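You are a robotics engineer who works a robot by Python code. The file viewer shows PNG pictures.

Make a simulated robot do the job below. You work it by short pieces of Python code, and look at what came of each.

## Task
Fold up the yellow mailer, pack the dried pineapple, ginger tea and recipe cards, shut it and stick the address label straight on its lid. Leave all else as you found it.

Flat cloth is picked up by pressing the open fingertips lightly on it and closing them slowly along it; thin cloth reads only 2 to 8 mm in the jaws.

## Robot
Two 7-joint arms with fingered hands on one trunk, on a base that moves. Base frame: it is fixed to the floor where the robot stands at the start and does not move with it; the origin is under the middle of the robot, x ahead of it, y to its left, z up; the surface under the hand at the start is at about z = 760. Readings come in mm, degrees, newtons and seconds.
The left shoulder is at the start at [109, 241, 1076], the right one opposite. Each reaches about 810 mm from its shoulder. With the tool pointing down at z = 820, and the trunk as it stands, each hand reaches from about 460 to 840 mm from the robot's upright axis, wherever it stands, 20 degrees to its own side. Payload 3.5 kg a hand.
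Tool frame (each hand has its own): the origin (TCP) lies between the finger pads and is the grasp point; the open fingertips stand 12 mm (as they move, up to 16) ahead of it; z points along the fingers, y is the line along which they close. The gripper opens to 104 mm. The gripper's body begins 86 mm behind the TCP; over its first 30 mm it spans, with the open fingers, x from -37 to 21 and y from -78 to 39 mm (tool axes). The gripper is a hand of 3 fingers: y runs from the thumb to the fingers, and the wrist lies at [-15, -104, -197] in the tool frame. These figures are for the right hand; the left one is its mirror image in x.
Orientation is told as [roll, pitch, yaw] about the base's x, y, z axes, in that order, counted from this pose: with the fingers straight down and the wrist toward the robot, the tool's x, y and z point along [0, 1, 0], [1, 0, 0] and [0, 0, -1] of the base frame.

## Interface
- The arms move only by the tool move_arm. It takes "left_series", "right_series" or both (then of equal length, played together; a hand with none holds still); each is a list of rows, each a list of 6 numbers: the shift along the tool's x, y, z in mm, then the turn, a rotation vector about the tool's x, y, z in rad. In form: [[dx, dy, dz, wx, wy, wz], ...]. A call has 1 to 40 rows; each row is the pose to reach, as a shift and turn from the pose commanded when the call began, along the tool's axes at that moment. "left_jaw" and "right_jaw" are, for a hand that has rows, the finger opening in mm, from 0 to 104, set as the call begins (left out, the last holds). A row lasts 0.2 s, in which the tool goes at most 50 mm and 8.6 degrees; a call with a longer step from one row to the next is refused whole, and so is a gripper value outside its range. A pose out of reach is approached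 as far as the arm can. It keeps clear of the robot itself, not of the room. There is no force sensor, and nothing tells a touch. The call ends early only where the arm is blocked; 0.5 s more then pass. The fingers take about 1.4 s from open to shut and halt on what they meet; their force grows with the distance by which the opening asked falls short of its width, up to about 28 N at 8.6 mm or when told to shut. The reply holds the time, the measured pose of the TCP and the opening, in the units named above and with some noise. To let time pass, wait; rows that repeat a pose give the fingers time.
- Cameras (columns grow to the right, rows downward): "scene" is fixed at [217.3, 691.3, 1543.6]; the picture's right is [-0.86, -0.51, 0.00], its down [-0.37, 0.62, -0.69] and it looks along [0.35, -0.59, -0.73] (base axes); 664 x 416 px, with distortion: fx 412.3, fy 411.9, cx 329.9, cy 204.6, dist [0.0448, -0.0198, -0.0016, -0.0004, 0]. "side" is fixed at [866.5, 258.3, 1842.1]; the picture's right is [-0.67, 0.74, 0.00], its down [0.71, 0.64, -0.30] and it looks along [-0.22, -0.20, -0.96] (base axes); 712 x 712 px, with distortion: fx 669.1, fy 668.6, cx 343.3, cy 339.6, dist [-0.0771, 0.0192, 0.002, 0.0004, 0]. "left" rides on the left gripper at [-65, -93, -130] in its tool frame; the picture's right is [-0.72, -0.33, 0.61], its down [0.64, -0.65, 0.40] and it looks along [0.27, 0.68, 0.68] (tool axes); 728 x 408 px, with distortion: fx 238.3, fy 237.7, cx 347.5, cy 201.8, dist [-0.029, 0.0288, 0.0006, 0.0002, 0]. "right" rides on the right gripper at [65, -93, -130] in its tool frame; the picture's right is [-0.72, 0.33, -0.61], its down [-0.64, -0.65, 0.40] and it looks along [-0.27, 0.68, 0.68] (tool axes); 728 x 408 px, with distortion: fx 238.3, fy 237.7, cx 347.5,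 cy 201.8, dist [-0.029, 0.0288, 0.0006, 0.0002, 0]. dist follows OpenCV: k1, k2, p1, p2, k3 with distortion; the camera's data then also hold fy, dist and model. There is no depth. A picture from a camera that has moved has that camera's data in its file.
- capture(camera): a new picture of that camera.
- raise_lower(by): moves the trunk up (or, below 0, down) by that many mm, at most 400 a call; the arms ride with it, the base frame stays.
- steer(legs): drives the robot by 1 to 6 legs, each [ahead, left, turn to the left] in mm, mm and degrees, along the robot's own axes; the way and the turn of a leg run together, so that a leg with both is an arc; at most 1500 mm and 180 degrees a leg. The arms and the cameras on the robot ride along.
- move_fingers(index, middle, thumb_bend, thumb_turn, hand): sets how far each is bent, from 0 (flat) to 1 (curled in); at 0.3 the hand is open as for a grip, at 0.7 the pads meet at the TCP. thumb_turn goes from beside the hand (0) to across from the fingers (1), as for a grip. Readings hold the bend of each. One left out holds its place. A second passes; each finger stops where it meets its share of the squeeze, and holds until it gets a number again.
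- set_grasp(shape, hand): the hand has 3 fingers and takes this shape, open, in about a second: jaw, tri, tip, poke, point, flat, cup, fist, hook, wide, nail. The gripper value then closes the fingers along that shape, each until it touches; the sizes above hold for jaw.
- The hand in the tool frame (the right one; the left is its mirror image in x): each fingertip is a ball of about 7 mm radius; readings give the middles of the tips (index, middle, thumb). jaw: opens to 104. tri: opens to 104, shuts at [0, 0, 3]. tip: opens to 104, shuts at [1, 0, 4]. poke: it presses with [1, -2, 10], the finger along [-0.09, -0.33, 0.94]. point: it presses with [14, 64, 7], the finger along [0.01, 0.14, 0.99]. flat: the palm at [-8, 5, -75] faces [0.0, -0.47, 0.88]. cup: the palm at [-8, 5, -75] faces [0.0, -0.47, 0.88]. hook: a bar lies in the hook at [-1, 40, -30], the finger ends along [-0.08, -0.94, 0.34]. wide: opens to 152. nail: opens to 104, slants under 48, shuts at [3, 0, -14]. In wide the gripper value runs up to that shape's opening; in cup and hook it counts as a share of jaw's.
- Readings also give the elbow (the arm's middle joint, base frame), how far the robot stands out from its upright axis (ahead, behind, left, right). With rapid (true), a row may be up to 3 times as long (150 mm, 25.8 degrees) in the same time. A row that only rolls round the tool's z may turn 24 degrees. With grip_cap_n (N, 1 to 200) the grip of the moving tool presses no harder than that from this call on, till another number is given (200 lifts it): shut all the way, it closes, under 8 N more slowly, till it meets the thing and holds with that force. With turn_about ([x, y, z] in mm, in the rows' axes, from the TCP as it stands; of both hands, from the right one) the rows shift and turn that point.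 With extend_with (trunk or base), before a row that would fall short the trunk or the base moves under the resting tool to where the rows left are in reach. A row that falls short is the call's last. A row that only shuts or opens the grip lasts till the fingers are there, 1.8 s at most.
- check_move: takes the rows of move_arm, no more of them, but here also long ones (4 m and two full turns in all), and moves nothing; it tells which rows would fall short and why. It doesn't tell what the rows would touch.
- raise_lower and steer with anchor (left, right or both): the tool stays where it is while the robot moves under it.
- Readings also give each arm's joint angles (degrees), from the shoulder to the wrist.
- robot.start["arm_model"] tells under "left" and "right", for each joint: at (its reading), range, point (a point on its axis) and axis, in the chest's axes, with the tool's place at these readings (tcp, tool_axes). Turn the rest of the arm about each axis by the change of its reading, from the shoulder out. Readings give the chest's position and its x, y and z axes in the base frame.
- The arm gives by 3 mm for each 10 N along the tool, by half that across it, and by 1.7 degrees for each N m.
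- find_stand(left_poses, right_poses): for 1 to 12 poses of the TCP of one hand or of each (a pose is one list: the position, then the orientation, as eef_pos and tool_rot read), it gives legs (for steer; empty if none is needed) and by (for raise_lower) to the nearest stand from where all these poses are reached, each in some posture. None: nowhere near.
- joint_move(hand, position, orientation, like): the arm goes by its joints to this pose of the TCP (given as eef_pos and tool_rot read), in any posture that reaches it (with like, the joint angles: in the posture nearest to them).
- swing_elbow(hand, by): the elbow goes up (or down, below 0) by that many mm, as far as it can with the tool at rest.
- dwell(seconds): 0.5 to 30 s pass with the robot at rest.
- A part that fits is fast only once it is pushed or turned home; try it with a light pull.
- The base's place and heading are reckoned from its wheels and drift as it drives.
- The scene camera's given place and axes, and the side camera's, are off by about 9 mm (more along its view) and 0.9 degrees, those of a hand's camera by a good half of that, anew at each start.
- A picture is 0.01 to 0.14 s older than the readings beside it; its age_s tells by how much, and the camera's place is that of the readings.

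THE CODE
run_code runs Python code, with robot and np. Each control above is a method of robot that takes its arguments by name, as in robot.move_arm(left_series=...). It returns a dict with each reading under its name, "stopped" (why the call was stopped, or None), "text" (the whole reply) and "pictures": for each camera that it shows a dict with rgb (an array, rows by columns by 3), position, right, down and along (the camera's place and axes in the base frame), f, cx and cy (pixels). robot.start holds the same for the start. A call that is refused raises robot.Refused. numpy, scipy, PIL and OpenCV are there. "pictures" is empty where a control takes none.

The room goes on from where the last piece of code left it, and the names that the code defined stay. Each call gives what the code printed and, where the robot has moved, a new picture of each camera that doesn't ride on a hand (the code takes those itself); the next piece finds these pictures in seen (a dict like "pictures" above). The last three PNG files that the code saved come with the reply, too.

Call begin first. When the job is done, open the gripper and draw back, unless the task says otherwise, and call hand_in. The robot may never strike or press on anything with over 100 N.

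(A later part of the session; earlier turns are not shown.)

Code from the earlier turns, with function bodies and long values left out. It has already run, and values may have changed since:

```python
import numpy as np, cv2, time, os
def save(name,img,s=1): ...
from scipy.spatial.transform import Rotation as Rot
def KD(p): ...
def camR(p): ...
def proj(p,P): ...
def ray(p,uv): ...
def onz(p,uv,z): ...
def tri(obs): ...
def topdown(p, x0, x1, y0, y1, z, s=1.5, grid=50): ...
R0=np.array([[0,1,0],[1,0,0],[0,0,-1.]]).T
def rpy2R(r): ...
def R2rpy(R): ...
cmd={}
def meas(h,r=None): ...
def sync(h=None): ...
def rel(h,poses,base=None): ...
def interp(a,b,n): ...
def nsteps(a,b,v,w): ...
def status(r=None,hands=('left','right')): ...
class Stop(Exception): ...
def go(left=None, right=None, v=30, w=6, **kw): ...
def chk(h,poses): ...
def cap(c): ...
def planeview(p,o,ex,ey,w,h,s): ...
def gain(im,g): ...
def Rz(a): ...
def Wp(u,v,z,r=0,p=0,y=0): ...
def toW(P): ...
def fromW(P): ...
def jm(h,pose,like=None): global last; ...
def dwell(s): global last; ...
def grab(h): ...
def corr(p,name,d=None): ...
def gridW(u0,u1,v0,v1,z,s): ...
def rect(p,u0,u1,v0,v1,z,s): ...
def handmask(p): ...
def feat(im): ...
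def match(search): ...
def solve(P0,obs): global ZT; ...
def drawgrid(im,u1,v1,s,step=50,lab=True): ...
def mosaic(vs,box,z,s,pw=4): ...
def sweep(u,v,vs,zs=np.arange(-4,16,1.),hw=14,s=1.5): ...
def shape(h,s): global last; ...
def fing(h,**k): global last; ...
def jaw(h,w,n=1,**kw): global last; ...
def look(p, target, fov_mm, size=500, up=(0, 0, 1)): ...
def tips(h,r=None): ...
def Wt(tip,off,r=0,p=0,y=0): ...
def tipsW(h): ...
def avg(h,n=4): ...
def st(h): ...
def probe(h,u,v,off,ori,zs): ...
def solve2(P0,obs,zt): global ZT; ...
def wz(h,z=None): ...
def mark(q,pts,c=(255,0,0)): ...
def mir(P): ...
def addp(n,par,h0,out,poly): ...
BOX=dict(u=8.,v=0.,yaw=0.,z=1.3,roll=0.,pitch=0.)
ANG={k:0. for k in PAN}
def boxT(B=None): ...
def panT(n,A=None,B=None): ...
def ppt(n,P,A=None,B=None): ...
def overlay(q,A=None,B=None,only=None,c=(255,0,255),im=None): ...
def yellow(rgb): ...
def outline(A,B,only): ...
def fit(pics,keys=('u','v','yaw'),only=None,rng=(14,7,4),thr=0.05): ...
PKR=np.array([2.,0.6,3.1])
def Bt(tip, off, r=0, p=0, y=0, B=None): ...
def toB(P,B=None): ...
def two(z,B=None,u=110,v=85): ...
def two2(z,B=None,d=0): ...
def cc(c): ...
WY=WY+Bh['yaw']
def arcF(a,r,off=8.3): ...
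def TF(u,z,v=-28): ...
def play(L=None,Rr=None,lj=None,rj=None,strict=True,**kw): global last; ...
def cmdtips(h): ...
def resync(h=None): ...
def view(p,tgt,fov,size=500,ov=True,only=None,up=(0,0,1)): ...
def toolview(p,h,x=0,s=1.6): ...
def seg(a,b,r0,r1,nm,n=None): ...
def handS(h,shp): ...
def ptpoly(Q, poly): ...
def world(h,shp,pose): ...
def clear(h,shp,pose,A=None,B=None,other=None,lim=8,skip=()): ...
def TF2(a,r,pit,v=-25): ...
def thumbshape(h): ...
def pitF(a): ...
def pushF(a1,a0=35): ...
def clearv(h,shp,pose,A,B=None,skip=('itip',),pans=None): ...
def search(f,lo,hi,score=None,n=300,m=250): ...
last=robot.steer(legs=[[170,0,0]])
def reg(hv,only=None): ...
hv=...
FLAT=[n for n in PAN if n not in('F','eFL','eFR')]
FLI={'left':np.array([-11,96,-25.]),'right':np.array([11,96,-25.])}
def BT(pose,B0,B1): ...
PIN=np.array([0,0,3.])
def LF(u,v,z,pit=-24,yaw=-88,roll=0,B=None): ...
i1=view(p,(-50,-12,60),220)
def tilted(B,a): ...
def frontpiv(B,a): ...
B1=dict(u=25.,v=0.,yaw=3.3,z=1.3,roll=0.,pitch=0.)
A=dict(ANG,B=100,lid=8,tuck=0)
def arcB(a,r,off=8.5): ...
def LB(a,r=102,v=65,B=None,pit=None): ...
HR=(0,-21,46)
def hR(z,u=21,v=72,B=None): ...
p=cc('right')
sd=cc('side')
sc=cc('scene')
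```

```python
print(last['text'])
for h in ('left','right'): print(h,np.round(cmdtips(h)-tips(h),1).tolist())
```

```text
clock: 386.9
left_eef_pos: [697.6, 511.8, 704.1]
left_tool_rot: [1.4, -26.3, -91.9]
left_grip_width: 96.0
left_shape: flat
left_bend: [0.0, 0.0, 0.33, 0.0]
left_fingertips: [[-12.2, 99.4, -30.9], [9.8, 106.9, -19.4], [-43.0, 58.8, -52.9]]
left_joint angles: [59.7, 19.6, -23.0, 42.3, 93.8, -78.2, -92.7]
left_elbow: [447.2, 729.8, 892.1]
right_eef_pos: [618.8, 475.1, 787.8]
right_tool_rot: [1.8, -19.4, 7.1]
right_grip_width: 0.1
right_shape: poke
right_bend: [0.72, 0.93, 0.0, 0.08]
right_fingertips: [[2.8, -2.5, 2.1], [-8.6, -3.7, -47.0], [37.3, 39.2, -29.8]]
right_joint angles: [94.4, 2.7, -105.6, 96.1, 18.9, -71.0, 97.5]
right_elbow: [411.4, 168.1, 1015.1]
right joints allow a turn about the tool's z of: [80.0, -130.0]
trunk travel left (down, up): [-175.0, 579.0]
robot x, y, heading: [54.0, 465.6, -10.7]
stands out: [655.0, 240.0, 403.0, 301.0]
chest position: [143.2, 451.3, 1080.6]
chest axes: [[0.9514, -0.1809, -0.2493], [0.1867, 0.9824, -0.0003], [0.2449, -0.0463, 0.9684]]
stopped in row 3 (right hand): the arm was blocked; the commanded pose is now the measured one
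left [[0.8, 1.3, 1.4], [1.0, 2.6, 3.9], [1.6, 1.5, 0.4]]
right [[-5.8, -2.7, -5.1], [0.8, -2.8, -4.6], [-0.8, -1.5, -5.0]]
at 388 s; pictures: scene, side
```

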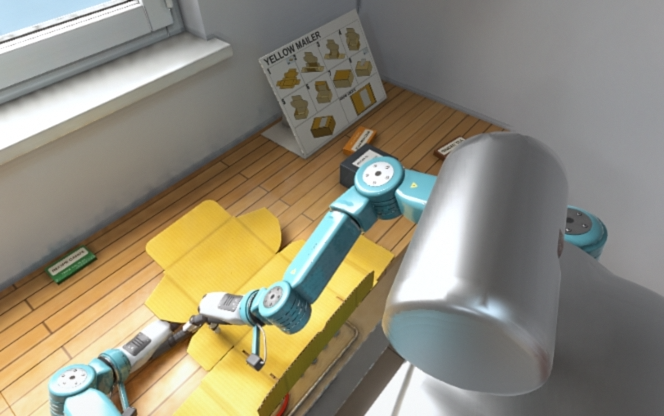

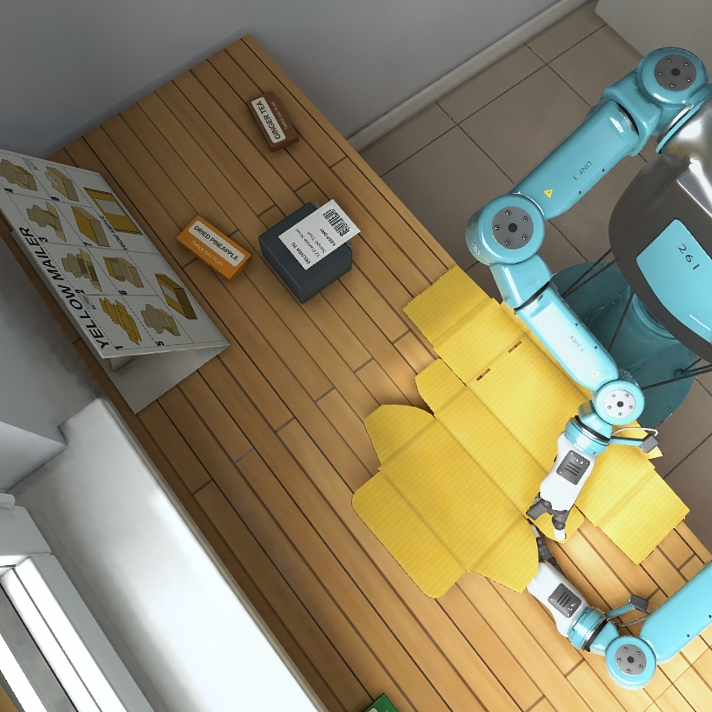

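```python
KNOWN=('clock','left_','right_','trunk travel','robot x','stands out','chest ')
def play(L=None,Rr=None,lj=None,rj=None,strict=True,tol=9,**kw):
    global last
    n=len(L or Rr)
    for i in range(0,n,40):
        a=dict(kw)
        if L: a['left_series']=rel('left',L[i:i+40])
        if Rr: a['right_series']=rel('right',Rr[i:i+40])
        if lj is not None and i==0: a['left_jaw']=lj
        if rj is not None and i==0: a['right_jaw']=rj
        last=robot.move_arm(**a)
        if L: cmd['left']=(np.array(L[i:i+40][-1][0],float),L[i:i+40][-1][1])
        if Rr: cmd['right']=(np.array(Rr[i:i+40][-1][0],float),Rr[i:i+40][-1][1])
        extra=' | '.join(l for l in last['text'].split('\n') if l.strip() and not l.startswith(KNOWN))
        odd=[k for k in last if k not in robot.start]
        if extra or odd: print('NOTE:',extra,{k:last[k] for k in odd})
        bad=bool(last['stopped'])
        for h in ('left','right'):
            p,R=meas(h); e=np.linalg.norm(p-cmd[h][0]); ea=np.degrees(Rot.from_matrix(R@cmd[h][1].T).magnitude())
            if e>5 or ea>2:
                mine=cmd[h][0]+np.array(last[h+'_fingertips'])@cmd[h][1].T; dd=np.linalg.norm(cmdtips(h)-mine,axis=1).min()
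                if dd>3.5 or e>tol+8: print('OFF',h,round(e,1),round(ea,1),'cmd diff',round(dd,1)); bad=True
        if bad:
            resync()
            if strict: raise Stop(last['stopped'] or 'fell short')
            return last
    return last
resync()
go(right=(cmd['right'][0]+[0,0,50],cmd['right'][1]),v=10); st('left'); dwell(0.5); resync('left')
go(right=(cmd['right'][0]+Rz(WY)@[-50,-50,70],cmd['right'][1]),v=20)
shape('right','jaw'); dwell(1.5); print(last['right_bend']); shape('right','poke'); dwell(1.5); st('right'); st('left'); resync(); status()
BOX.update(frontpiv(B1,4)); ANG.update(B=0,lid=0,tuck=0); sd=cc('side'); p=cc('right')
fit([sd,p],keys=('u','v','yaw','z','pitch','roll','B','lid','tuck'),only=FLAT,rng=(20,12,7,4))
save('a.png',np.hstack([overlay(p),view(sd,(100,0,40),700,408,up=Rz(WY)@[1,0,0])]))
```

```text
NOTE: right joints allow a turn about the tool's z of: [80.0, -70.0] {"right joints allow a turn about the tool's z of": [80.0, -70.0]}
left tips [[197.6, 89.6, 13.3], [222.5, 82.6, 13.1], [162.4, 129.7, 15.4]] err [-2.  -2.4  1.6] 1.1 loc [[-12.2, 95.9, -24.8], [11.2, 105.6, -19.4], [-40.2, 56.6, -47.5]] w 0.0
NOTE: right joints allow a turn about the tool's z of: [90.0, -60.0] {"right joints allow a turn about the tool's z of": [90.0, -60.0]}
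[0.31, 0.3, 0.0, 0.0]
right tips [[82.3, 64.3, 141.6], [65.9, 46.4, 187.5], [64.6, 61.4, 182.4]] err [3.4 0.1 1. ] 0.7 loc [[1.8, 1.5, 3.0], [-8.6, -3.8, -47.6], [5.9, -2.2, -41.2]] w 0.0
left tips [[197.6, 89.5, 13.4], [222.5, 82.5, 13.2], [162.4, 129.6, 15.5]] err [-1.1 -0.3 -0. ] 0.0 loc [[-12.2, 95.9, -24.8], [11.2, 105.6, -19.4], [-40.2, 56.6, -47.5]] w 0.0
left [696.3, 511.5, 707.7] [0.5, -27.1, -91.6] w 0.0 err [-1.1 -0.1 -0. ] 0.0 q [60.0, 19.4, -22.7, 41.2, 94.5, -78.9, -92.9]
right [561.7, 432.6, 903.9] [1.7, -18.7, 7.2] w 0.0 err [ 0.7 -0.9  1.2] 0.0 q [107.2, 12.9, -96.6, 119.9, 33.4, -84.2, 95.8]
t 396.9 stopped None
fit {'u': 8.0, 'v': -4.7, 'yaw': 3.3, 'z': 11.8, 'pitch': -1.7, 'roll': 0.5, 'B': 7.1, 'lid': 1.5, 'tuck': -1.3} n [224, 87] med px 0.44
at 397 s; pictures: scene, side, a.png
```

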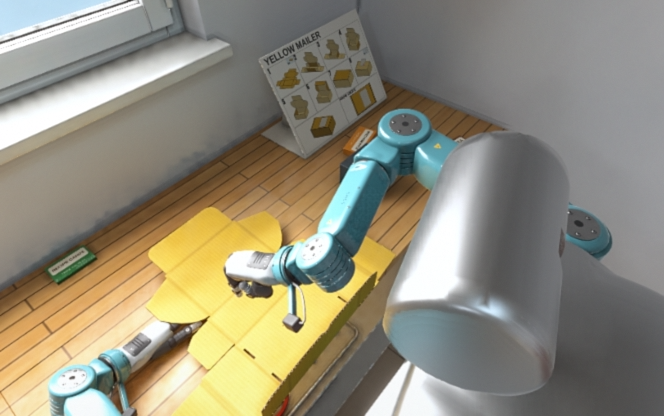

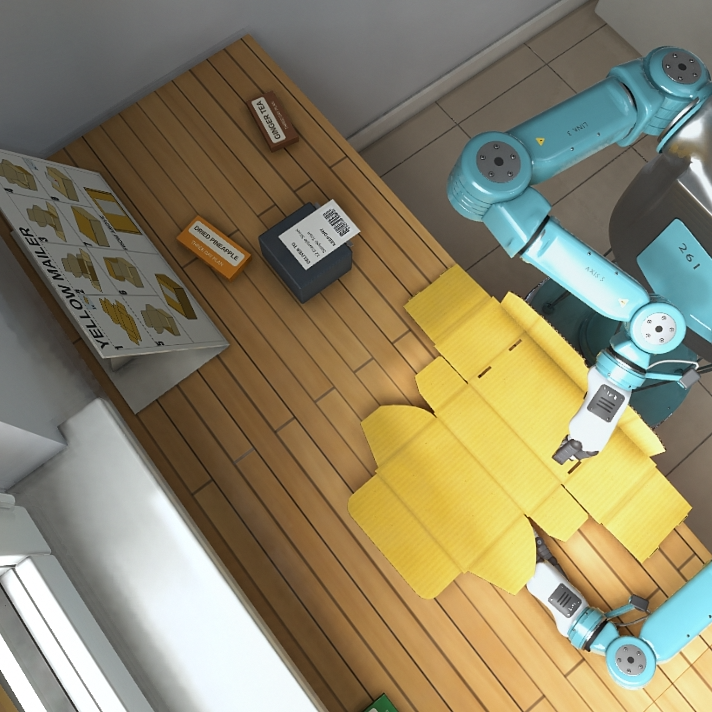

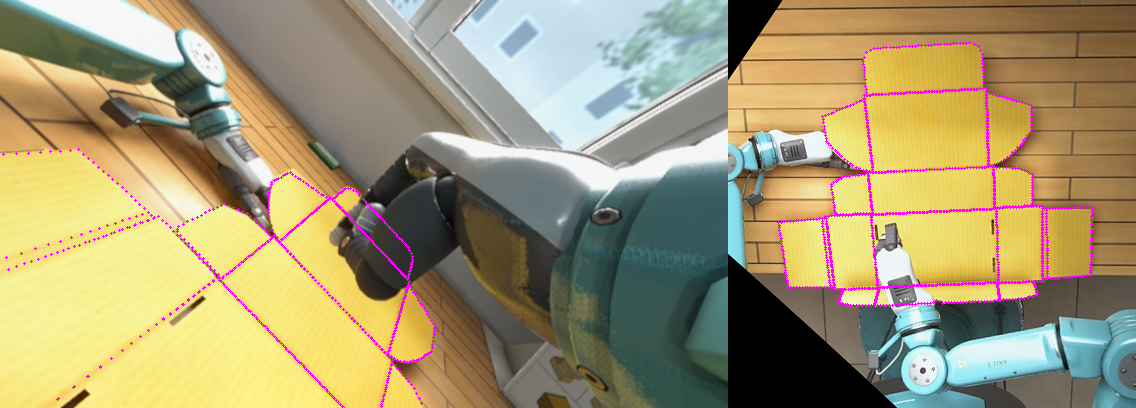

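```python
KNOWN=KNOWN+('left joints','right joints')
robot.start["left joints allow a turn about the tool's z of"]=0; robot.start["right joints allow a turn about the tool's z of"]=0
B1=dict(u=8.,v=-4.7,yaw=3.3,z=1.3,roll=0.,pitch=0.)
HR=(0,-21,42)
go(right=[hR(120),hR(45)],v=20); st('right'); print(toB(tips('right'),B1)[0], clear('right','poke',cmd['right']))
go(right=hR(6),v=6); st('right'); st('left')
BOX.update(B1); ANG.update(B=12,lid=0,tuck=0); sd=cc('side')
BASEP=['base','SL','SR','TL','TR','IL','IR']; LIDP=['B','lid','tuck','dR','eBR']
fit([sd],only=BASEP); fit([sd],keys=('B','lid'),only=LIDP); 
p=cc('right'); print(toB(tips('left')))
save('a.png',np.hstack([view(sd,(100,0,40),700,500,up=Rz(WY)@[1,0,0]),view(p,(130,100,30),300)]))
```

```text
right tips [[24.2, 70.6, 45.5], [15.4, 47.0, 90.9], [7.8, 59.9, 85.5]] err [-1.3  1.8  0.1] 0.2 loc [[1.8, 1.5, 3.0], [-8.6, -3.8, -47.6], [5.9, -2.2, -41.2]] w 0.0
[20.53817717 74.24980972 45.53249358] {}
right tips [[25.7, 67.6, 9.1], [16.7, 43.9, 54.4], [9.1, 56.8, 49.0]] err [ 0.2 -1.2  2.7] 0.4 loc [[1.8, 1.5, 3.0], [-8.6, -3.8, -47.6], [5.9, -2.2, -41.2]] w 0.0
left tips [[196.9, 90.2, 9.7], [222.0, 82.5, 12.6], [161.9, 129.6, 14.7]] err [-1.4 -0.3 -0.6] 0.2 loc [[-12.3, 93.9, -22.4], [11.2, 105.6, -19.4], [-40.2, 56.6, -47.5]] w 96.1
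fit {'u': 6.0, 'v': -5.8, 'yaw': 3.1} n [95] med px 0.66
fit {'B': 10.0, 'lid': 3.7} n [86] med px 0.33
[[195.76965809  85.6376335    9.68117394]
 [220.4144354   76.56693159  12.59618992]
 [162.97501056 126.85346402  14.72858985]]
at 401 s; pictures: scene, side, a.png
```

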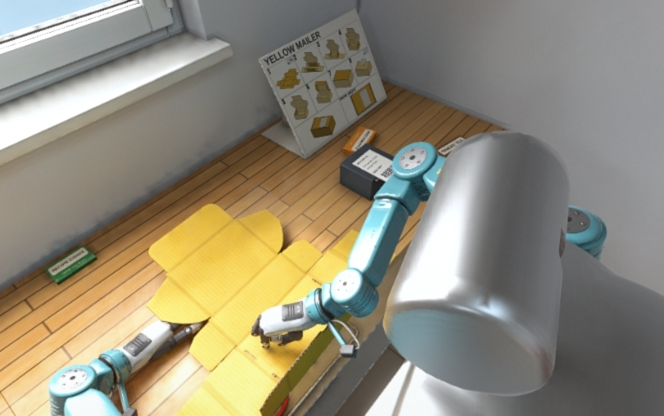

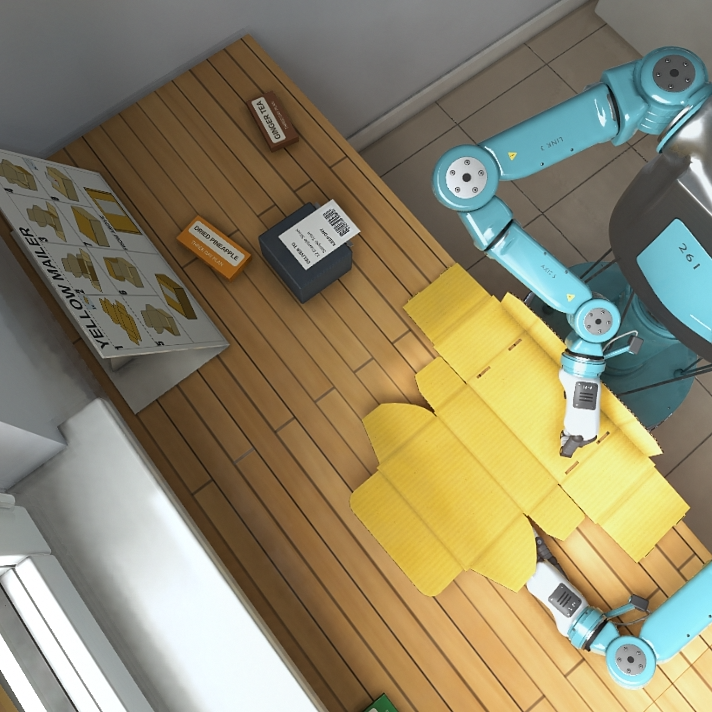

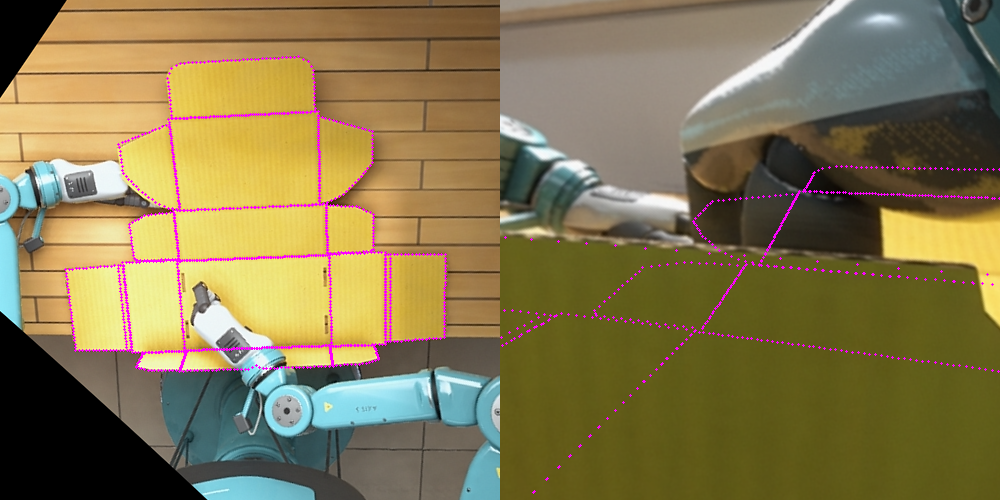

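```python
go(right=hR(5),v=3)
go(left=[LB(a,r,v) for a,r,v in ((15,122,80),(20,118,75),(25,115,70),(30,112,68),(35,110,65),(40,108,65),(45,108,65),(50,108,65),(55,108,65))],v=10,w=3); dwell(0.5); st('right'); st('left')
ANG.update(B=48,lid=5); sd=cc('side'); fit([sd],only=BASEP); fit([sd],keys=('B','lid'),only=LIDP,rng=(25,12,6,4))
p=cc('left')
save('a.png',np.hstack([view(sd,(100,0,40),700,408,up=Rz(WY)@[1,0,0]),overlay(p)]))
```

```text
right tips [[13.9, 62.4, 11.0], [16.8, 45.5, 55.7], [9.2, 58.5, 50.4]] err [0.2 0.7 5.1] 0.4 loc [[5.2, -10.8, -2.3], [-8.6, -3.8, -47.6], [5.9, -2.2, -41.2]] w 0.0
left tips [[139.7, 66.6, 86.8], [162.9, 55.8, 89.9], [108.4, 111.9, 76.1]] err [-0.7  0.5 -0.3] 0.5 loc [[-12.1, 95.8, -24.3], [11.2, 105.6, -19.4], [-44.0, 55.5, -46.6]] w 96.0
fit {'u': -4.4, 'v': -12.0, 'yaw': 2.1} n [59] med px 0.57
fit {'B': 42.0, 'lid': 26.0} n [35] med px 0.97
at 405 s; pictures: scene, side, a.png
```

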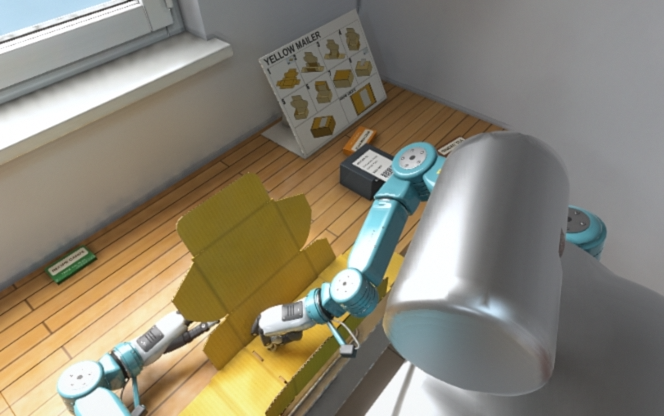

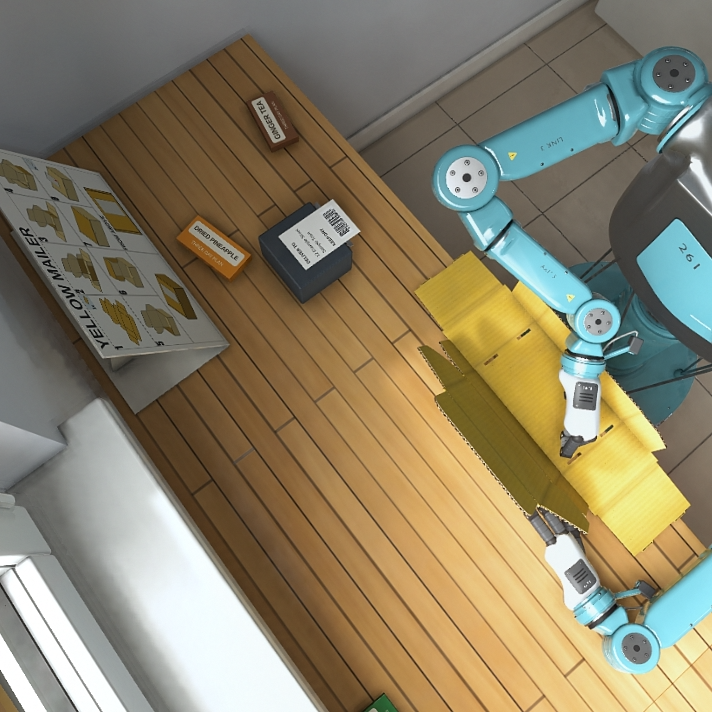

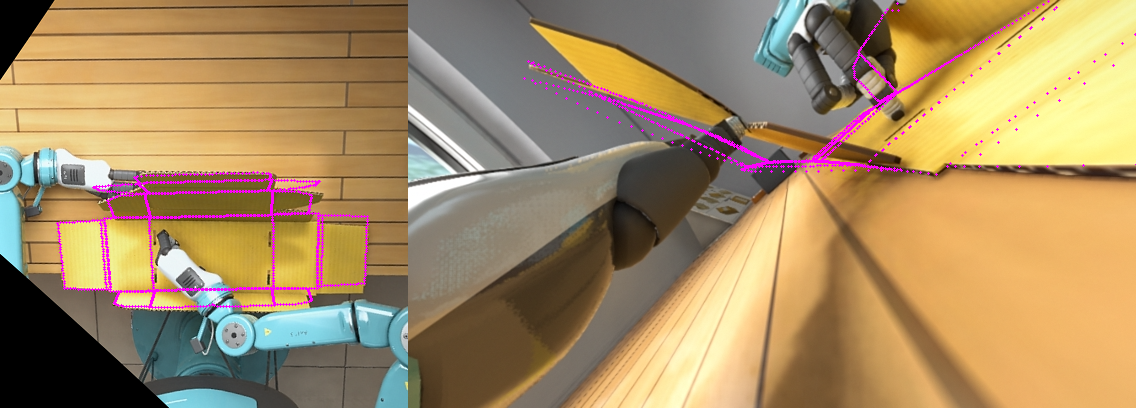

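```python
Bold=dict(B1,u=6,v=-5.8,yaw=3.1)
go(left=[LB(a,r,v,B=Bold) for a,r,v in ((45,108,65),(35,108,65),(25,110,65),(19,112,65))],v=10,w=3)
go(right=[hR(30),hR(120)],v=15); shape('right','jaw'); jaw('right',45); dwell(1.5); st('right')
ANG.update(B=18,lid=0); sd=cc('side'); fit([sd],only=BASEP); fit([sd],keys=('B','lid'),only=LIDP,rng=(20,10,4)); fit([sd],keys=('F',),only=['F','eFL','eFR'],rng=(8,4))
A=dict(ANG,B=102,lid=10)
print(search(lambda x:clearv('right','shut',Bt((x[0],x[1],9.5),(0,0,4),*x[2:]),A,None,skip=('itip','mtip','ttip')),[-10,55,-10,-25,10],[30,80,10,0,80],lambda c,x:min(c,8)+0.15*x[0]-0.3*abs(x[2])-0.15*abs(x[3])+0.03*x[1],n=150,m=150))
g=Bt((-68.5,22,58),PIN,0,5,0); gup=Bt((-68.5,22,115),PIN,0,5,0)
print(chk('right',[gup,g])[:200])
save('a.png',view(sd,(100,0,40),700,500,up=Rz(WY)@[1,0,0]))
```

```text
right tips [[43.5, 90.1, 129.3], [54.9, 78.6, 128.4], [6.6, 46.1, 108.7]] err [ 1.1 -0.2 -0.6] 0.3 loc [[5.0, 30.2, 3.8], [-11.1, 29.8, 4.6], [0.1, -30.6, 2.7]] w 43.6
fit {'u': -11.1, 'v': -11.4, 'yaw': -0.7} n [54] med px 0.31
fit {'B': 25.2, 'lid': -1.0} n [84] med px 0.46
fit {'F': 92.6} n [49] med px 0.55
[([6.0, 74.0, -0.0, -9.0, 45.0], (np.float64(8.0), 'lid:palm')), ([6.0, 67.0, -0.0, -9.0, 37.0], (np.float64(8.1), 'lid:m1'))]
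right hand would fall short: row 2 (row 2: the arm would meet the robot's body; short by 16.0 mm and 0.0 degrees; the last pose is in reach with the trunk moved by 50.0 mm; with extend_with the robot
at 414 s; pictures: scene, side, a.png
```

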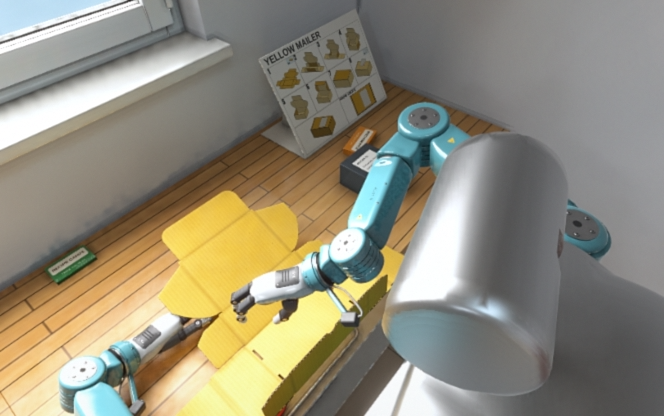

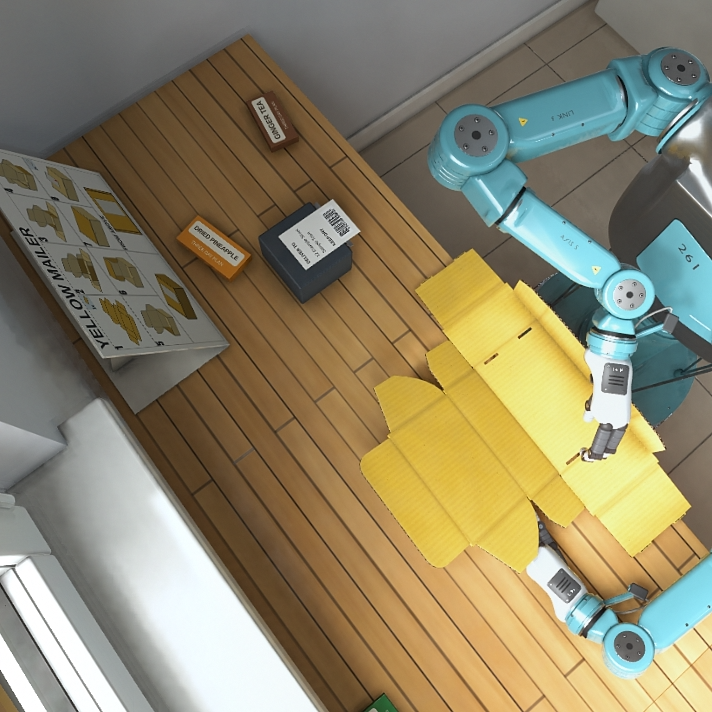

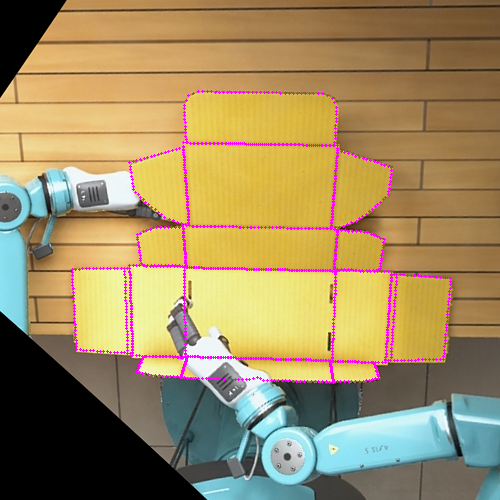

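```python
g=Bt((-68,12,60),PIN,0,16,0); gup=Bt((-68,12,118),PIN,0,16,0); g2=(g[0]+Rz(WY)@[52,6,0],g[1])
c=chk('right',[Bt((-20,20,130),PIN,0,10,15),gup,g,g2]); print(c[:200])
l2=(cmd['left'][0]+Rz(WY)@[30,6,2],cmd['left'][1]); c2=chk('left',[l2]); print(c2[:100])
if c.startswith('every') and c2.startswith('every'):
    go(right=[Bt((-20,20,130),PIN,0,10,15),gup],v=20); go(right=g,v=12); st('right')
    jaw('right',0,grip_cap_n=12); dwell(1.2); st('right')
    go(right=g2,left=l2,v=6); st('right')
    jaw('right',45); dwell(1.2); go(right=(g2[0]+[0,0,62],g2[1]),v=15); jaw('right',0,grip_cap_n=200)
    BOX['u']+=50; BOX['v']+=6; sd=cc('side'); fit([sd],only=BASEP); fit([sd],keys=('B','lid'),only=LIDP,rng=(20,10,4))
    print(toB(tips('left'))); save('a.png',view(sd,(100,0,40),700,500,up=Rz(WY)@[1,0,0]))
```

```text
every row is in reach
right fingertips at the last pose, as now bent (base frame): [[475.0, 400.0, 811.0], [471.0, 383.0, 811.0], [417.0, 406.0, 829.0]]
every row is in reach
left fingertips at the last pose, as now bent (base frame): [[692.0, 421.0, 79
right tips [[-49.2, 7.5, 51.0], [-50.0, -8.6, 50.4], [-107.2, 3.4, 69.2]] err [1.  1.6 0.3] 0.4 loc [[5.0, 30.2, 3.8], [-11.1, 29.8, 4.6], [0.1, -30.6, 2.7]] w 43.6
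right tips [[-75.7, 8.3, 58.7], [-73.1, -8.1, 60.3], [-86.5, 2.7, 64.0]] err [1.  1.3 0.7] 0.4 loc [[5.7, 2.6, 4.3], [-10.7, 4.9, 2.0], [-0.1, -9.2, 2.3]] w 0.0
right tips [[-24.4, 12.8, 58.3], [-20.9, -4.9, 57.7], [-35.3, 7.2, 63.6]] err [ 0.3 -0.2  0.3] 0.4 loc [[5.7, 2.6, 4.3], [-11.9, 6.4, 3.9], [-0.1, -9.2, 2.3]] w 0.0
fit {'u': 32.9, 'v': -4.0, 'yaw': 1.9} n [62] med px 0.48
fit {'B': 29.3, 'lid': -0.1} n [66] med px 0.6
[[180.60007362  73.93867763  35.37224032]
 [204.79704472  65.14963192  35.8186315 ]
 [148.52819722 116.2693505   36.30972569]]
at 431 s; pictures: scene, side, a.png
```

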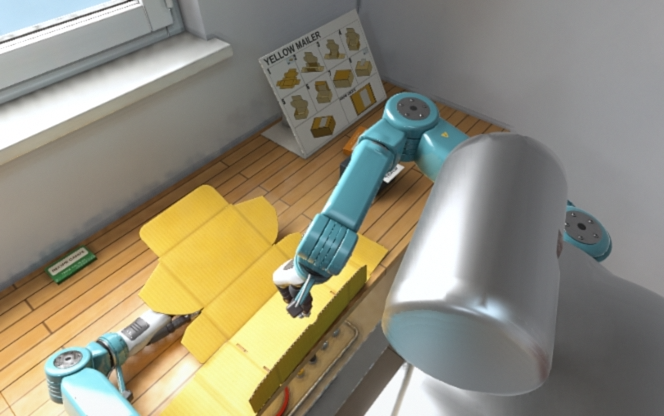

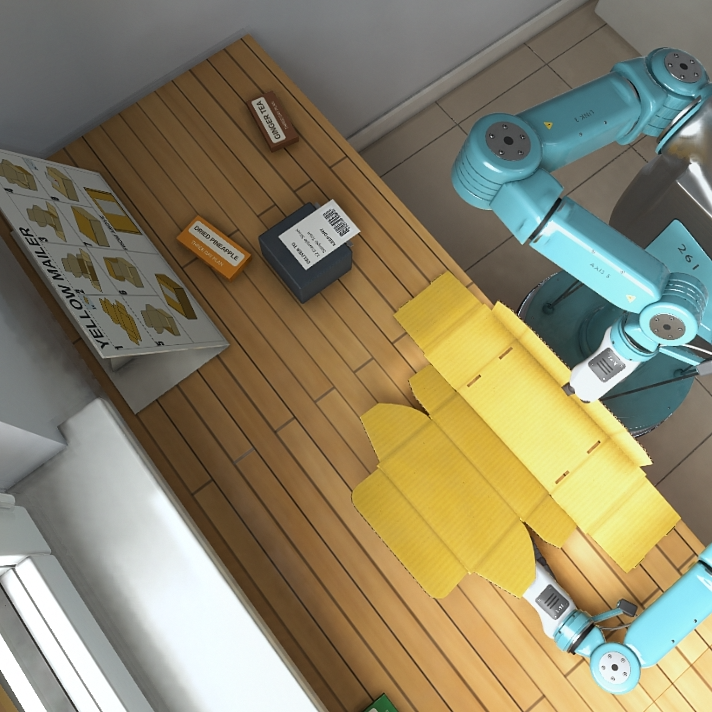

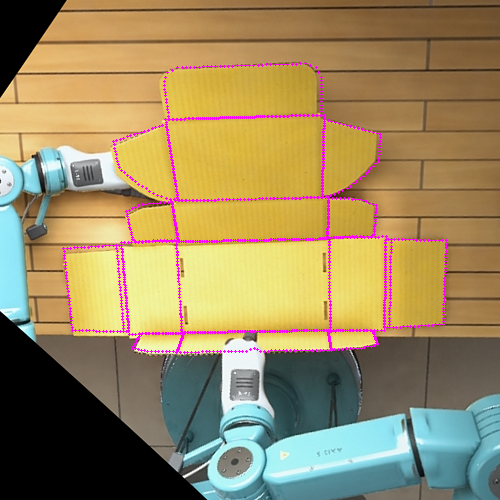

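```python
SHT=np.array([0,0,4.]); HR=(0,-9,42)
def hS(z,u=8,v=70): return Bt((u,v,z),SHT,*HR)
print(chk('right',[hS(125),hS(4)])[:60])
go(right=[hS(125),hS(25)],v=20); dwell(0.5); go(right=hS(4.5),v=5); st('right')
sd=cc('side'); fit([sd],only=BASEP)
go(left=[LB(a,105,62) for a in range(22,73,5)],v=10,w=3); dwell(0.5); st('right'); st('left')
ANG.update(B=68,lid=10); sd=cc('side'); fit([sd],only=BASEP)
p=cc('left'); sc=cc('scene'); fit([sc,p],keys=('B','lid'),only=['B','lid','tuck','dR','eBR'],rng=(20,10,6,4))
save('a.png',np.hstack([view(sc,(100,0,120),500,408),overlay(p)]))
```

```text
every row is in reach
right fingertips at the last pose, as 
right tips [[36.0, 72.2, 9.2], [46.7, 60.0, 10.6], [40.2, 64.4, 12.0]] err [-0.2 -0.1  4.4] 0.2 loc [[6.0, 2.5, 4.2], [-10.3, 2.0, 2.7], [-2.6, 0.6, 1.0]] w 0.3
fit {'u': 29.1, 'v': -4.0, 'yaw': 3.0} n [97] med px 0.55
right tips [[35.8, 73.3, 10.8], [46.7, 61.1, 12.1], [40.1, 65.5, 13.6]] err [-0.3  1.   6. ] 0.4 loc [[6.0, 2.5, 4.2], [-10.3, 2.0, 2.7], [-2.6, 0.6, 1.0]] w 0.3
left tips [[137.3, 62.9, 96.2], [160.1, 51.4, 99.2], [109.5, 108.8, 86.6]] err [ 1.8 -0.4 -1.5] 0.4 loc [[-12.1, 95.8, -24.3], [11.2, 105.6, -19.4], [-41.7, 56.1, -47.2]] w 96.0
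fit {'u': 28.9, 'v': -2.6, 'yaw': 3.6} n [88] med px 0.3
fit {'B': 84.8, 'lid': 2.5} n [85, 16] med px 0.29
at 439 s; pictures: scene, side, a.png
```

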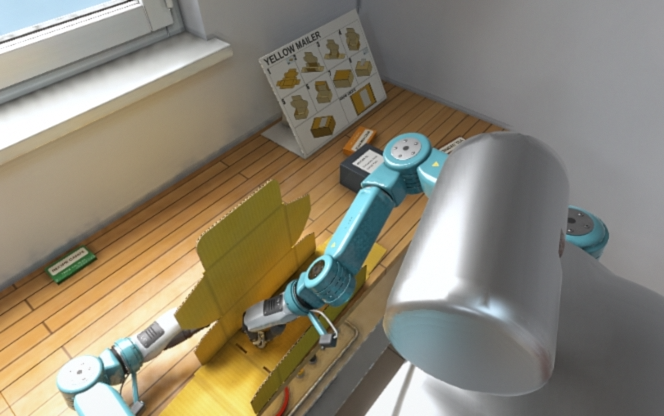

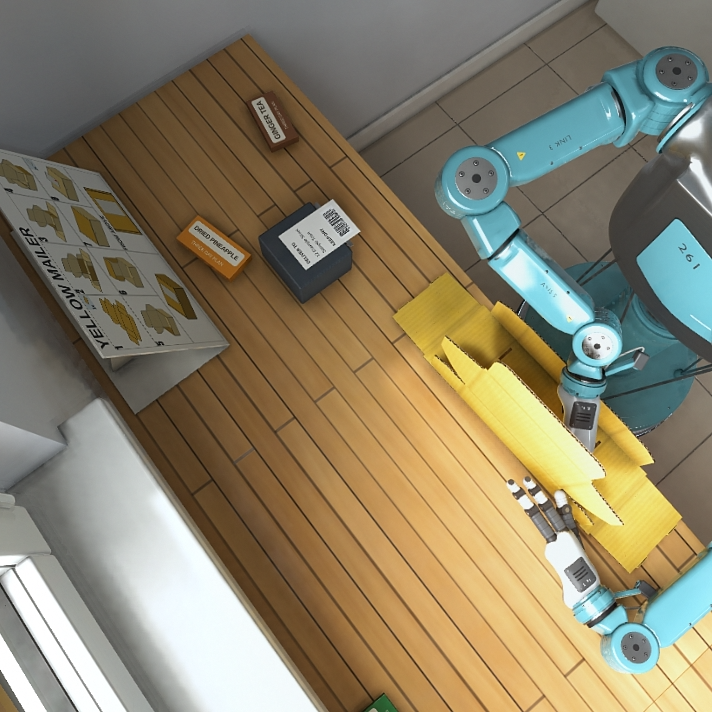

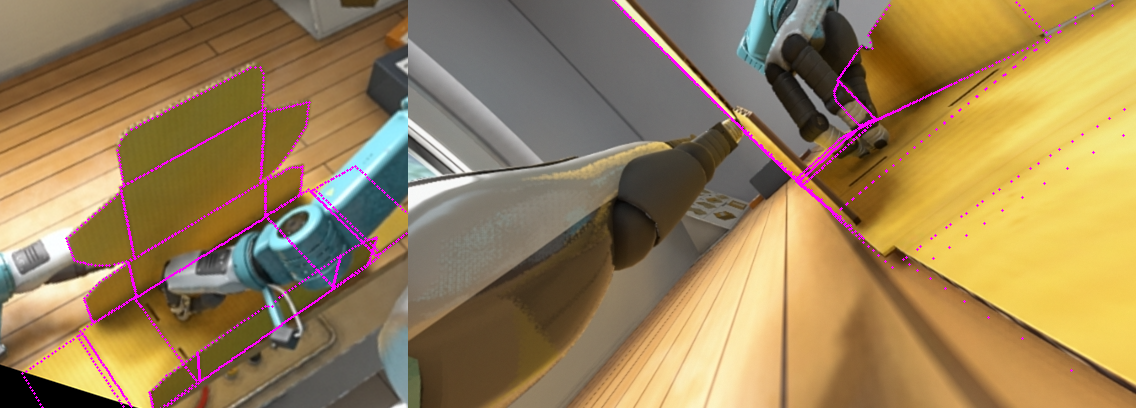

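```python
THF={'left':np.array([-40,57,-47.]),'right':np.array([40,57,-47.])}
def LT(a,r=70,v=92,pit=-37):
    u,z=arcB(a,r); return Bt((u,v,z),THF['left'],0,pit,-97)
print(toB(tips('left')),toB(tips('right')))
for a in (86,100,106,109,128):
    A=dict(ANG,B=a,lid=2); print(a,clear('left','flat',LT(a),A,other=('shut',cmd['right']),lim=4),{k:v for k,v in clear('right','shut',cmd['right'],A,lim=10).items() if not k.startswith(('base','bench'))})
go(left=[LT(82,84,95,-40),LT(82,70,92)]+[LT(a) for a in (86,90,95,100,103,106)],v=8,w=3); dwell(0.5); st('right'); st('left')
ANG.update(B=105,lid=1); sd=cc('side'); fit([sd],only=['SL','SR','TL','TR','IL','IR'])
p=cc('left'); sc=cc('scene'); fit([sc,sd],keys=('B','lid'),only=['B','lid','tuck','dR','eBR','dL'],rng=(15,8,4))
save('a.png',np.hstack([view(sc,(100,0,120),500,408),overlay(p)]))
```

```text
[[112.32682649  58.5541422   96.20181421]
 [134.41928245  45.67973833  99.22060778]
 [ 87.47836308 106.16320099  86.57937231]] [[11.72888205 75.32824845 10.76955618]
 [21.76276556 62.45849976 12.14096068]
 [15.50199179 67.23316792 13.60562987]]
86 {'B:ttip': -0.1, 'eBL:t2': 3.0, 'eBL:ttip': 2.5} {}
100 {'B:ttip': -0.1, 'eBL:t2': 2.7, 'eBL:ttip': 2.3} {'B:m1': 7.7, 'B:m2': 8.2, 'lid:m1': 8.9}
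106 {'B:ttip': -0.1, 'eBL:t2': 2.5, 'eBL:ttip': 2.1} {'B:m1': 0.5, 'B:m2': 3.1, 'lid:m1': -1.5, 'lid:palm': -0.8}
109 {'B:t2': 4.0, 'B:ttip': -0.1, 'eBL:t2': 2.4, 'eBL:ttip': 2.1} {'B:m1': -3.7, 'B:m2': 0.5, 'lid:m1': -6.7, 'lid:i1': 5.0, 'lid:palm': -6.3, 'dL:i1': 9.9}
128 {'B:t2': 3.1, 'B:ttip': -0.1, 'eBL:t2': 1.3, 'eBL:ttip': 1.4, 'hand:ttip': 0.8} {'B:m1': -2.9, 'B:mtip': 8.3, 'B:m2': -8.2, 'B:i2': 4.8, 'B:i1': -8.0, 'lid:stalk': 9.7, 'lid:m1': 9.5, 'lid:palm': -22.0, 'lid:wrist': -34.9, 'lid:flange': -34.6, 'lid:i2': 9.5, 'lid:t1': -4.6, 'lid:i1': -8.1, 'tuck:wrist': -54.5, 'tuck:flange': -21.2, 'dL:palm': 9.6, 'dL:i1': 5.9}
right tips [[35.4, 72.8, 9.0], [46.8, 61.6, 10.2], [39.7, 65.0, 11.9]] err [-0.8  0.6  4.3] 0.2 loc [[6.0, 2.5, 4.2], [-10.0, 3.1, 3.1], [-2.6, 0.6, 1.0]] w 0.3
left tips [[110.9, 47.1, 76.8], [133.6, 35.1, 78.6], [87.7, 92.7, 71.7]] err [1.9 0.3 0.4] 0.5 loc [[-12.1, 95.8, -24.3], [11.2, 105.6, -19.4], [-37.6, 57.3, -46.8]] w 96.0
fit {'u': 28.3, 'v': -4.6, 'yaw': 3.2} n [93] med px 0.5
fit {'B': 105.9, 'lid': 1.5} n [96, 28] med px 0.45
at 442 s; pictures: scene, side, a.png
```

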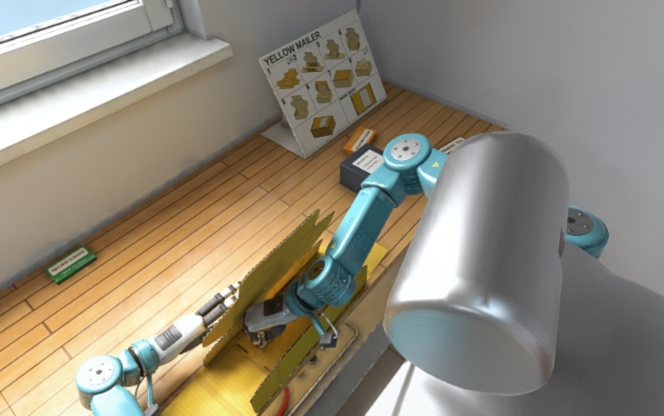

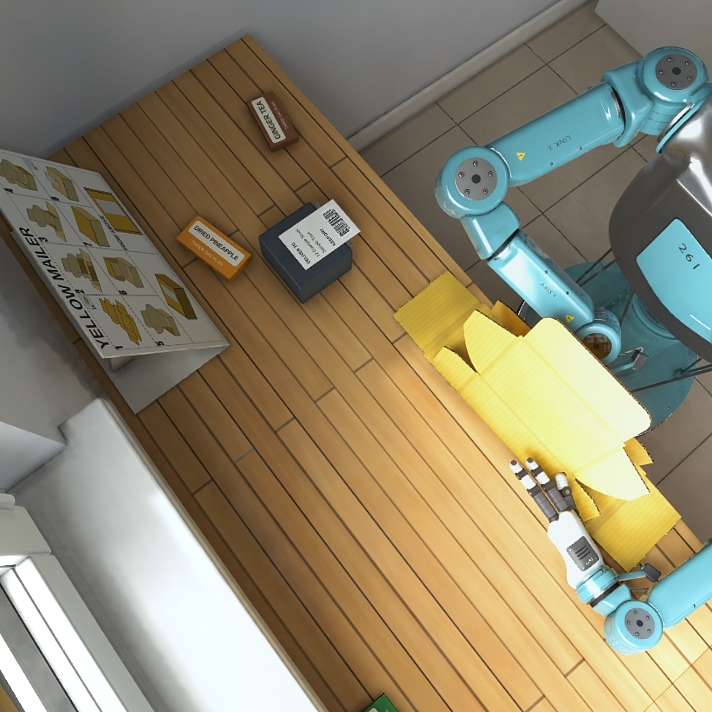

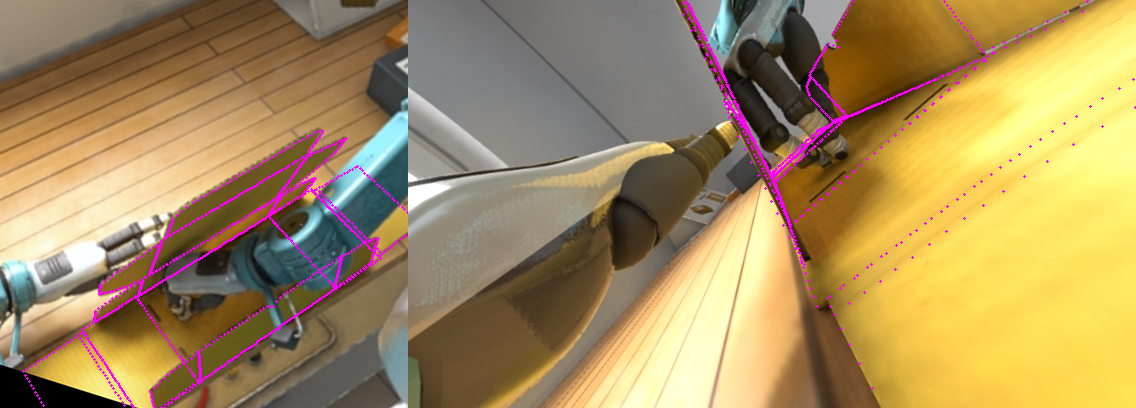

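```python
go(left=[LT(a) for a in (100,90,80,70,60)]+[LT(55,75)],v=10,w=3); dwell(0.5)
p0=cmd['right']; go(right=(p0[0]+[0,0,125],p0[1]),v=20)
ANG.update(B=68,lid=0); sd=cc('side'); sc=cc('scene'); fit([sd],only=['SL','SR','TL','TR','IL','IR']); fit([sc,sd],keys=('B','lid'),only=['B','lid','tuck','dR','eBR','dL'],rng=(15,8,4))
A=dict(ANG,B=129,lid=3)
for shp,off in (('shut',SHT),):
    print(search(lambda x:clearv('right',shp,Bt((x[0],x[1],9.5),off,*x[2:]),A,None,skip=('itip','mtip','ttip','t2')),[-48,-100,-20,-40,50],[-10,20,20,-10,110],lambda c,x:min(c,4)+0.03*x[0]-0.03*abs(x[2])+0.08*x[1],n=300,m=300))
for v in (60,40,20): print(v,clear('left','flat',LT(129,68,v,-36),A,lim=4))
```

```text
fit {'u': 28.3, 'v': -4.2, 'yaw': 3.2} n [95] med px 0.5
fit {'B': 65.9, 'lid': -0.6} n [101, 107] med px 0.35
[([-46.0, 20.0, -14.0, -20.0, 57.0], (np.float64(-8.4), 'F:t2')), ([-20.0, -55.0, -20.0, -40.0, 104.0], (np.float64(2.3), 'dR:palm'))]
60 {'B:t2': 1.5, 'B:ttip': -0.1}
40 {'B:t2': 1.5, 'B:ttip': -0.1}
20 {'B:t2': 1.5, 'B:ttip': -0.1, 'eBL:cam': 3.3}
at 448 s; pictures: scene, side
```

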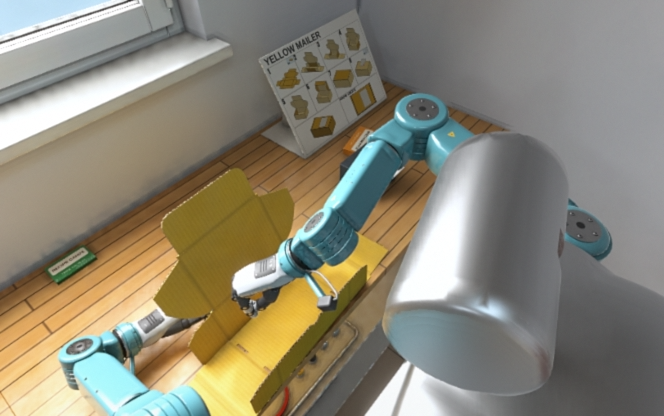

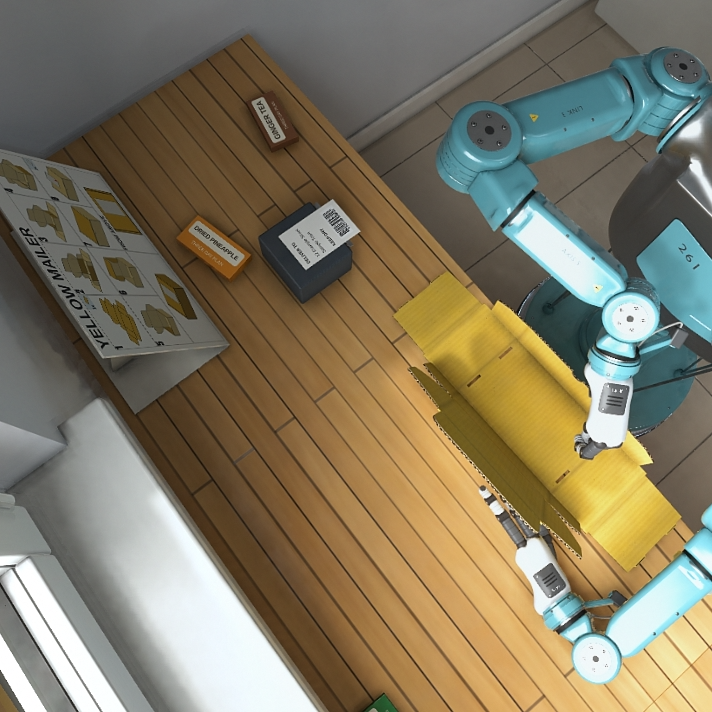

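```python
def Ry(a): return Rot.from_euler('y',a,degrees=True).as_matrix()
def Rx(a): return Rot.from_euler('x',a,degrees=True).as_matrix()
def Bg(tip,off,Rm,B=None):
    # Rm: rotation in box axes applied to the default (fingers down) pose
    B=B or BOX; R=Rz(WY+B['yaw'])@Rm@R0
    w=fromW(Rz(B['yaw'])@np.array([tip[0],tip[1],0.])+[B['u'],B['v'],tip[2]])
    return (w-R@np.array(off,float),R)
MT=np.array([-10.3,2.5,3.])
Rs=Ry(-8)@Rz(72)@Ry(-22)
def stop(du=0,z=32,v=52): return Bg((-79.5+du,v,z),MT,Rs)
print(clear('right','shut',stop(),dict(ANG,B=129,lid=3),lim=12))
path=[Bg((-60,30,140),MT,Rs),stop(-22,135),stop(-22),stop(-5),stop(10)]
print(chk('right',path)[:300])
```

```text
{'F:m1': 1.6, 'F:mtip': -0.3, 'F:m2': 0.1, 'tuck:wrist': 2.3}
right hand would fall short: row 2, 3 (row 2: joint 4 at its end (1 is at the shoulder); short by 34.0 mm and 0.0 degrees; another posture of the arm reaches the last pose; with extend_with the robot looks for a place from which the rows are in reach)
right fingertips at the last pose, as now bent (
at 448 s; pictures: scene, side
```

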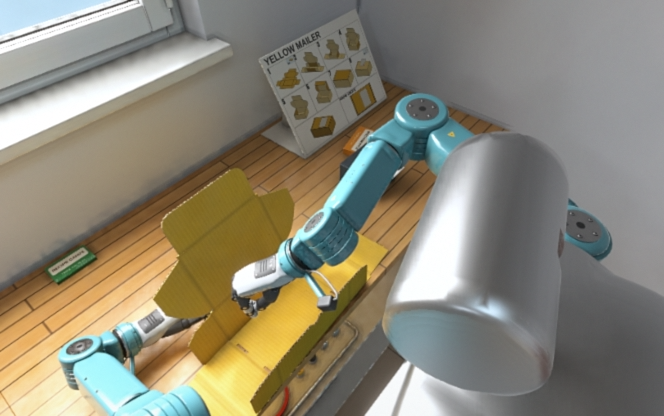

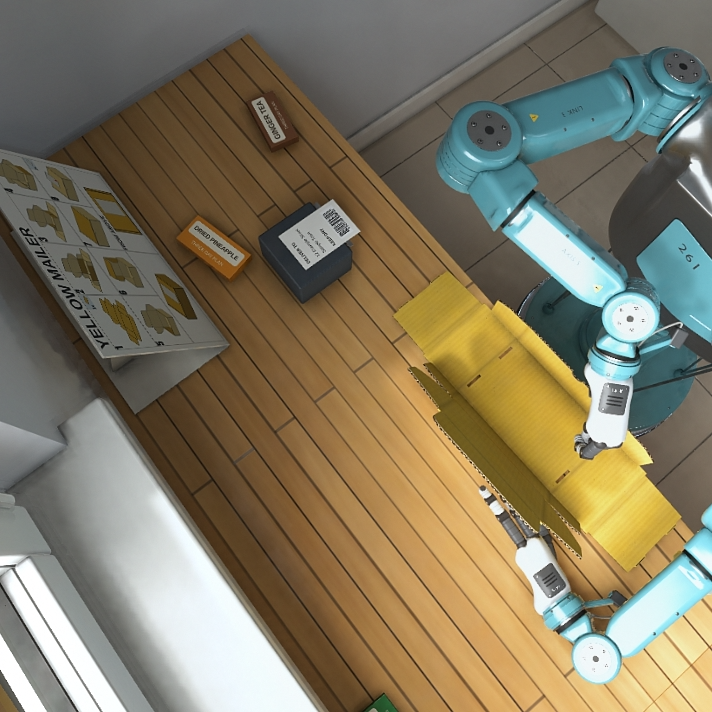

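```python
go(left=LT(48,80,100,-33),v=10)
last=robot.steer(legs=[[-75,0,0]],anchor='left'); print(last['stopped']); dwell(0.6); resync(); status(); print(toW([*last['robot x, y, heading'][:2],0]))
go(right=Bt((-10,-230,170),SHT,0,0,60),v=25); dwell(0.8); hv=[cc('right')]
go(right=Bt((-60,-170,180),SHT,0,5,30),v=25); dwell(0.8); hv.append(cc('right'))
SIDES=['SL','SR','TL','TR','IL','IR']
reg(hv,SIDES+['F','eFL','eFR'])
Rs=Ry(-10)@Rz(72)@Ry(-36)
print(clear('right','shut',stop(),dict(ANG,B=129,lid=3),lim=12))
path=[stop(-25,120,-60),stop(-25,60,20),stop(-20),stop(-5),stop(10)]
print(chk('right',path)[:300]); print(chk('left',[LT(55,72,55,-35),LT(90,68,55,-36),LT(130,68,55,-36)])[:100])
save('a.png',np.hstack([overlay(hv[0]),overlay(hv[1])]))
```

```text
NOTE: left hand out of reach, approached as far as the arm can: row 1 (row 1: the arm is stretched; short by 7.0 mm and 1.0 degrees) {'left hand out of reach, approached as far as the arm can': 'row 1 (row 1: the arm is stretched; short by 7.0 mm and 1.0 degrees)'}
OFF left 14.7 3.7 cmd diff 11.7
Traceback (most recent call last):
  File "code59", line 2, in <module>
    go(left=LT(48,80,100,-33),v=10)
    ~~^^^^^^^^^^^^^^^^^^^^^^^^^^^^^
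  File "code3", line 57, in go
    return play(L or None,Rr or None,**kw)
  File "code50", line 26, in play
    if strict: raise Stop(last['stopped'] or 'fell short')
               ^^^^^^^^^^^^^^^^^^^^^^^^^^^^^^^^^^^^^^^^^^^
Stop: fell short
at 448 s; pictures: scene, side
```

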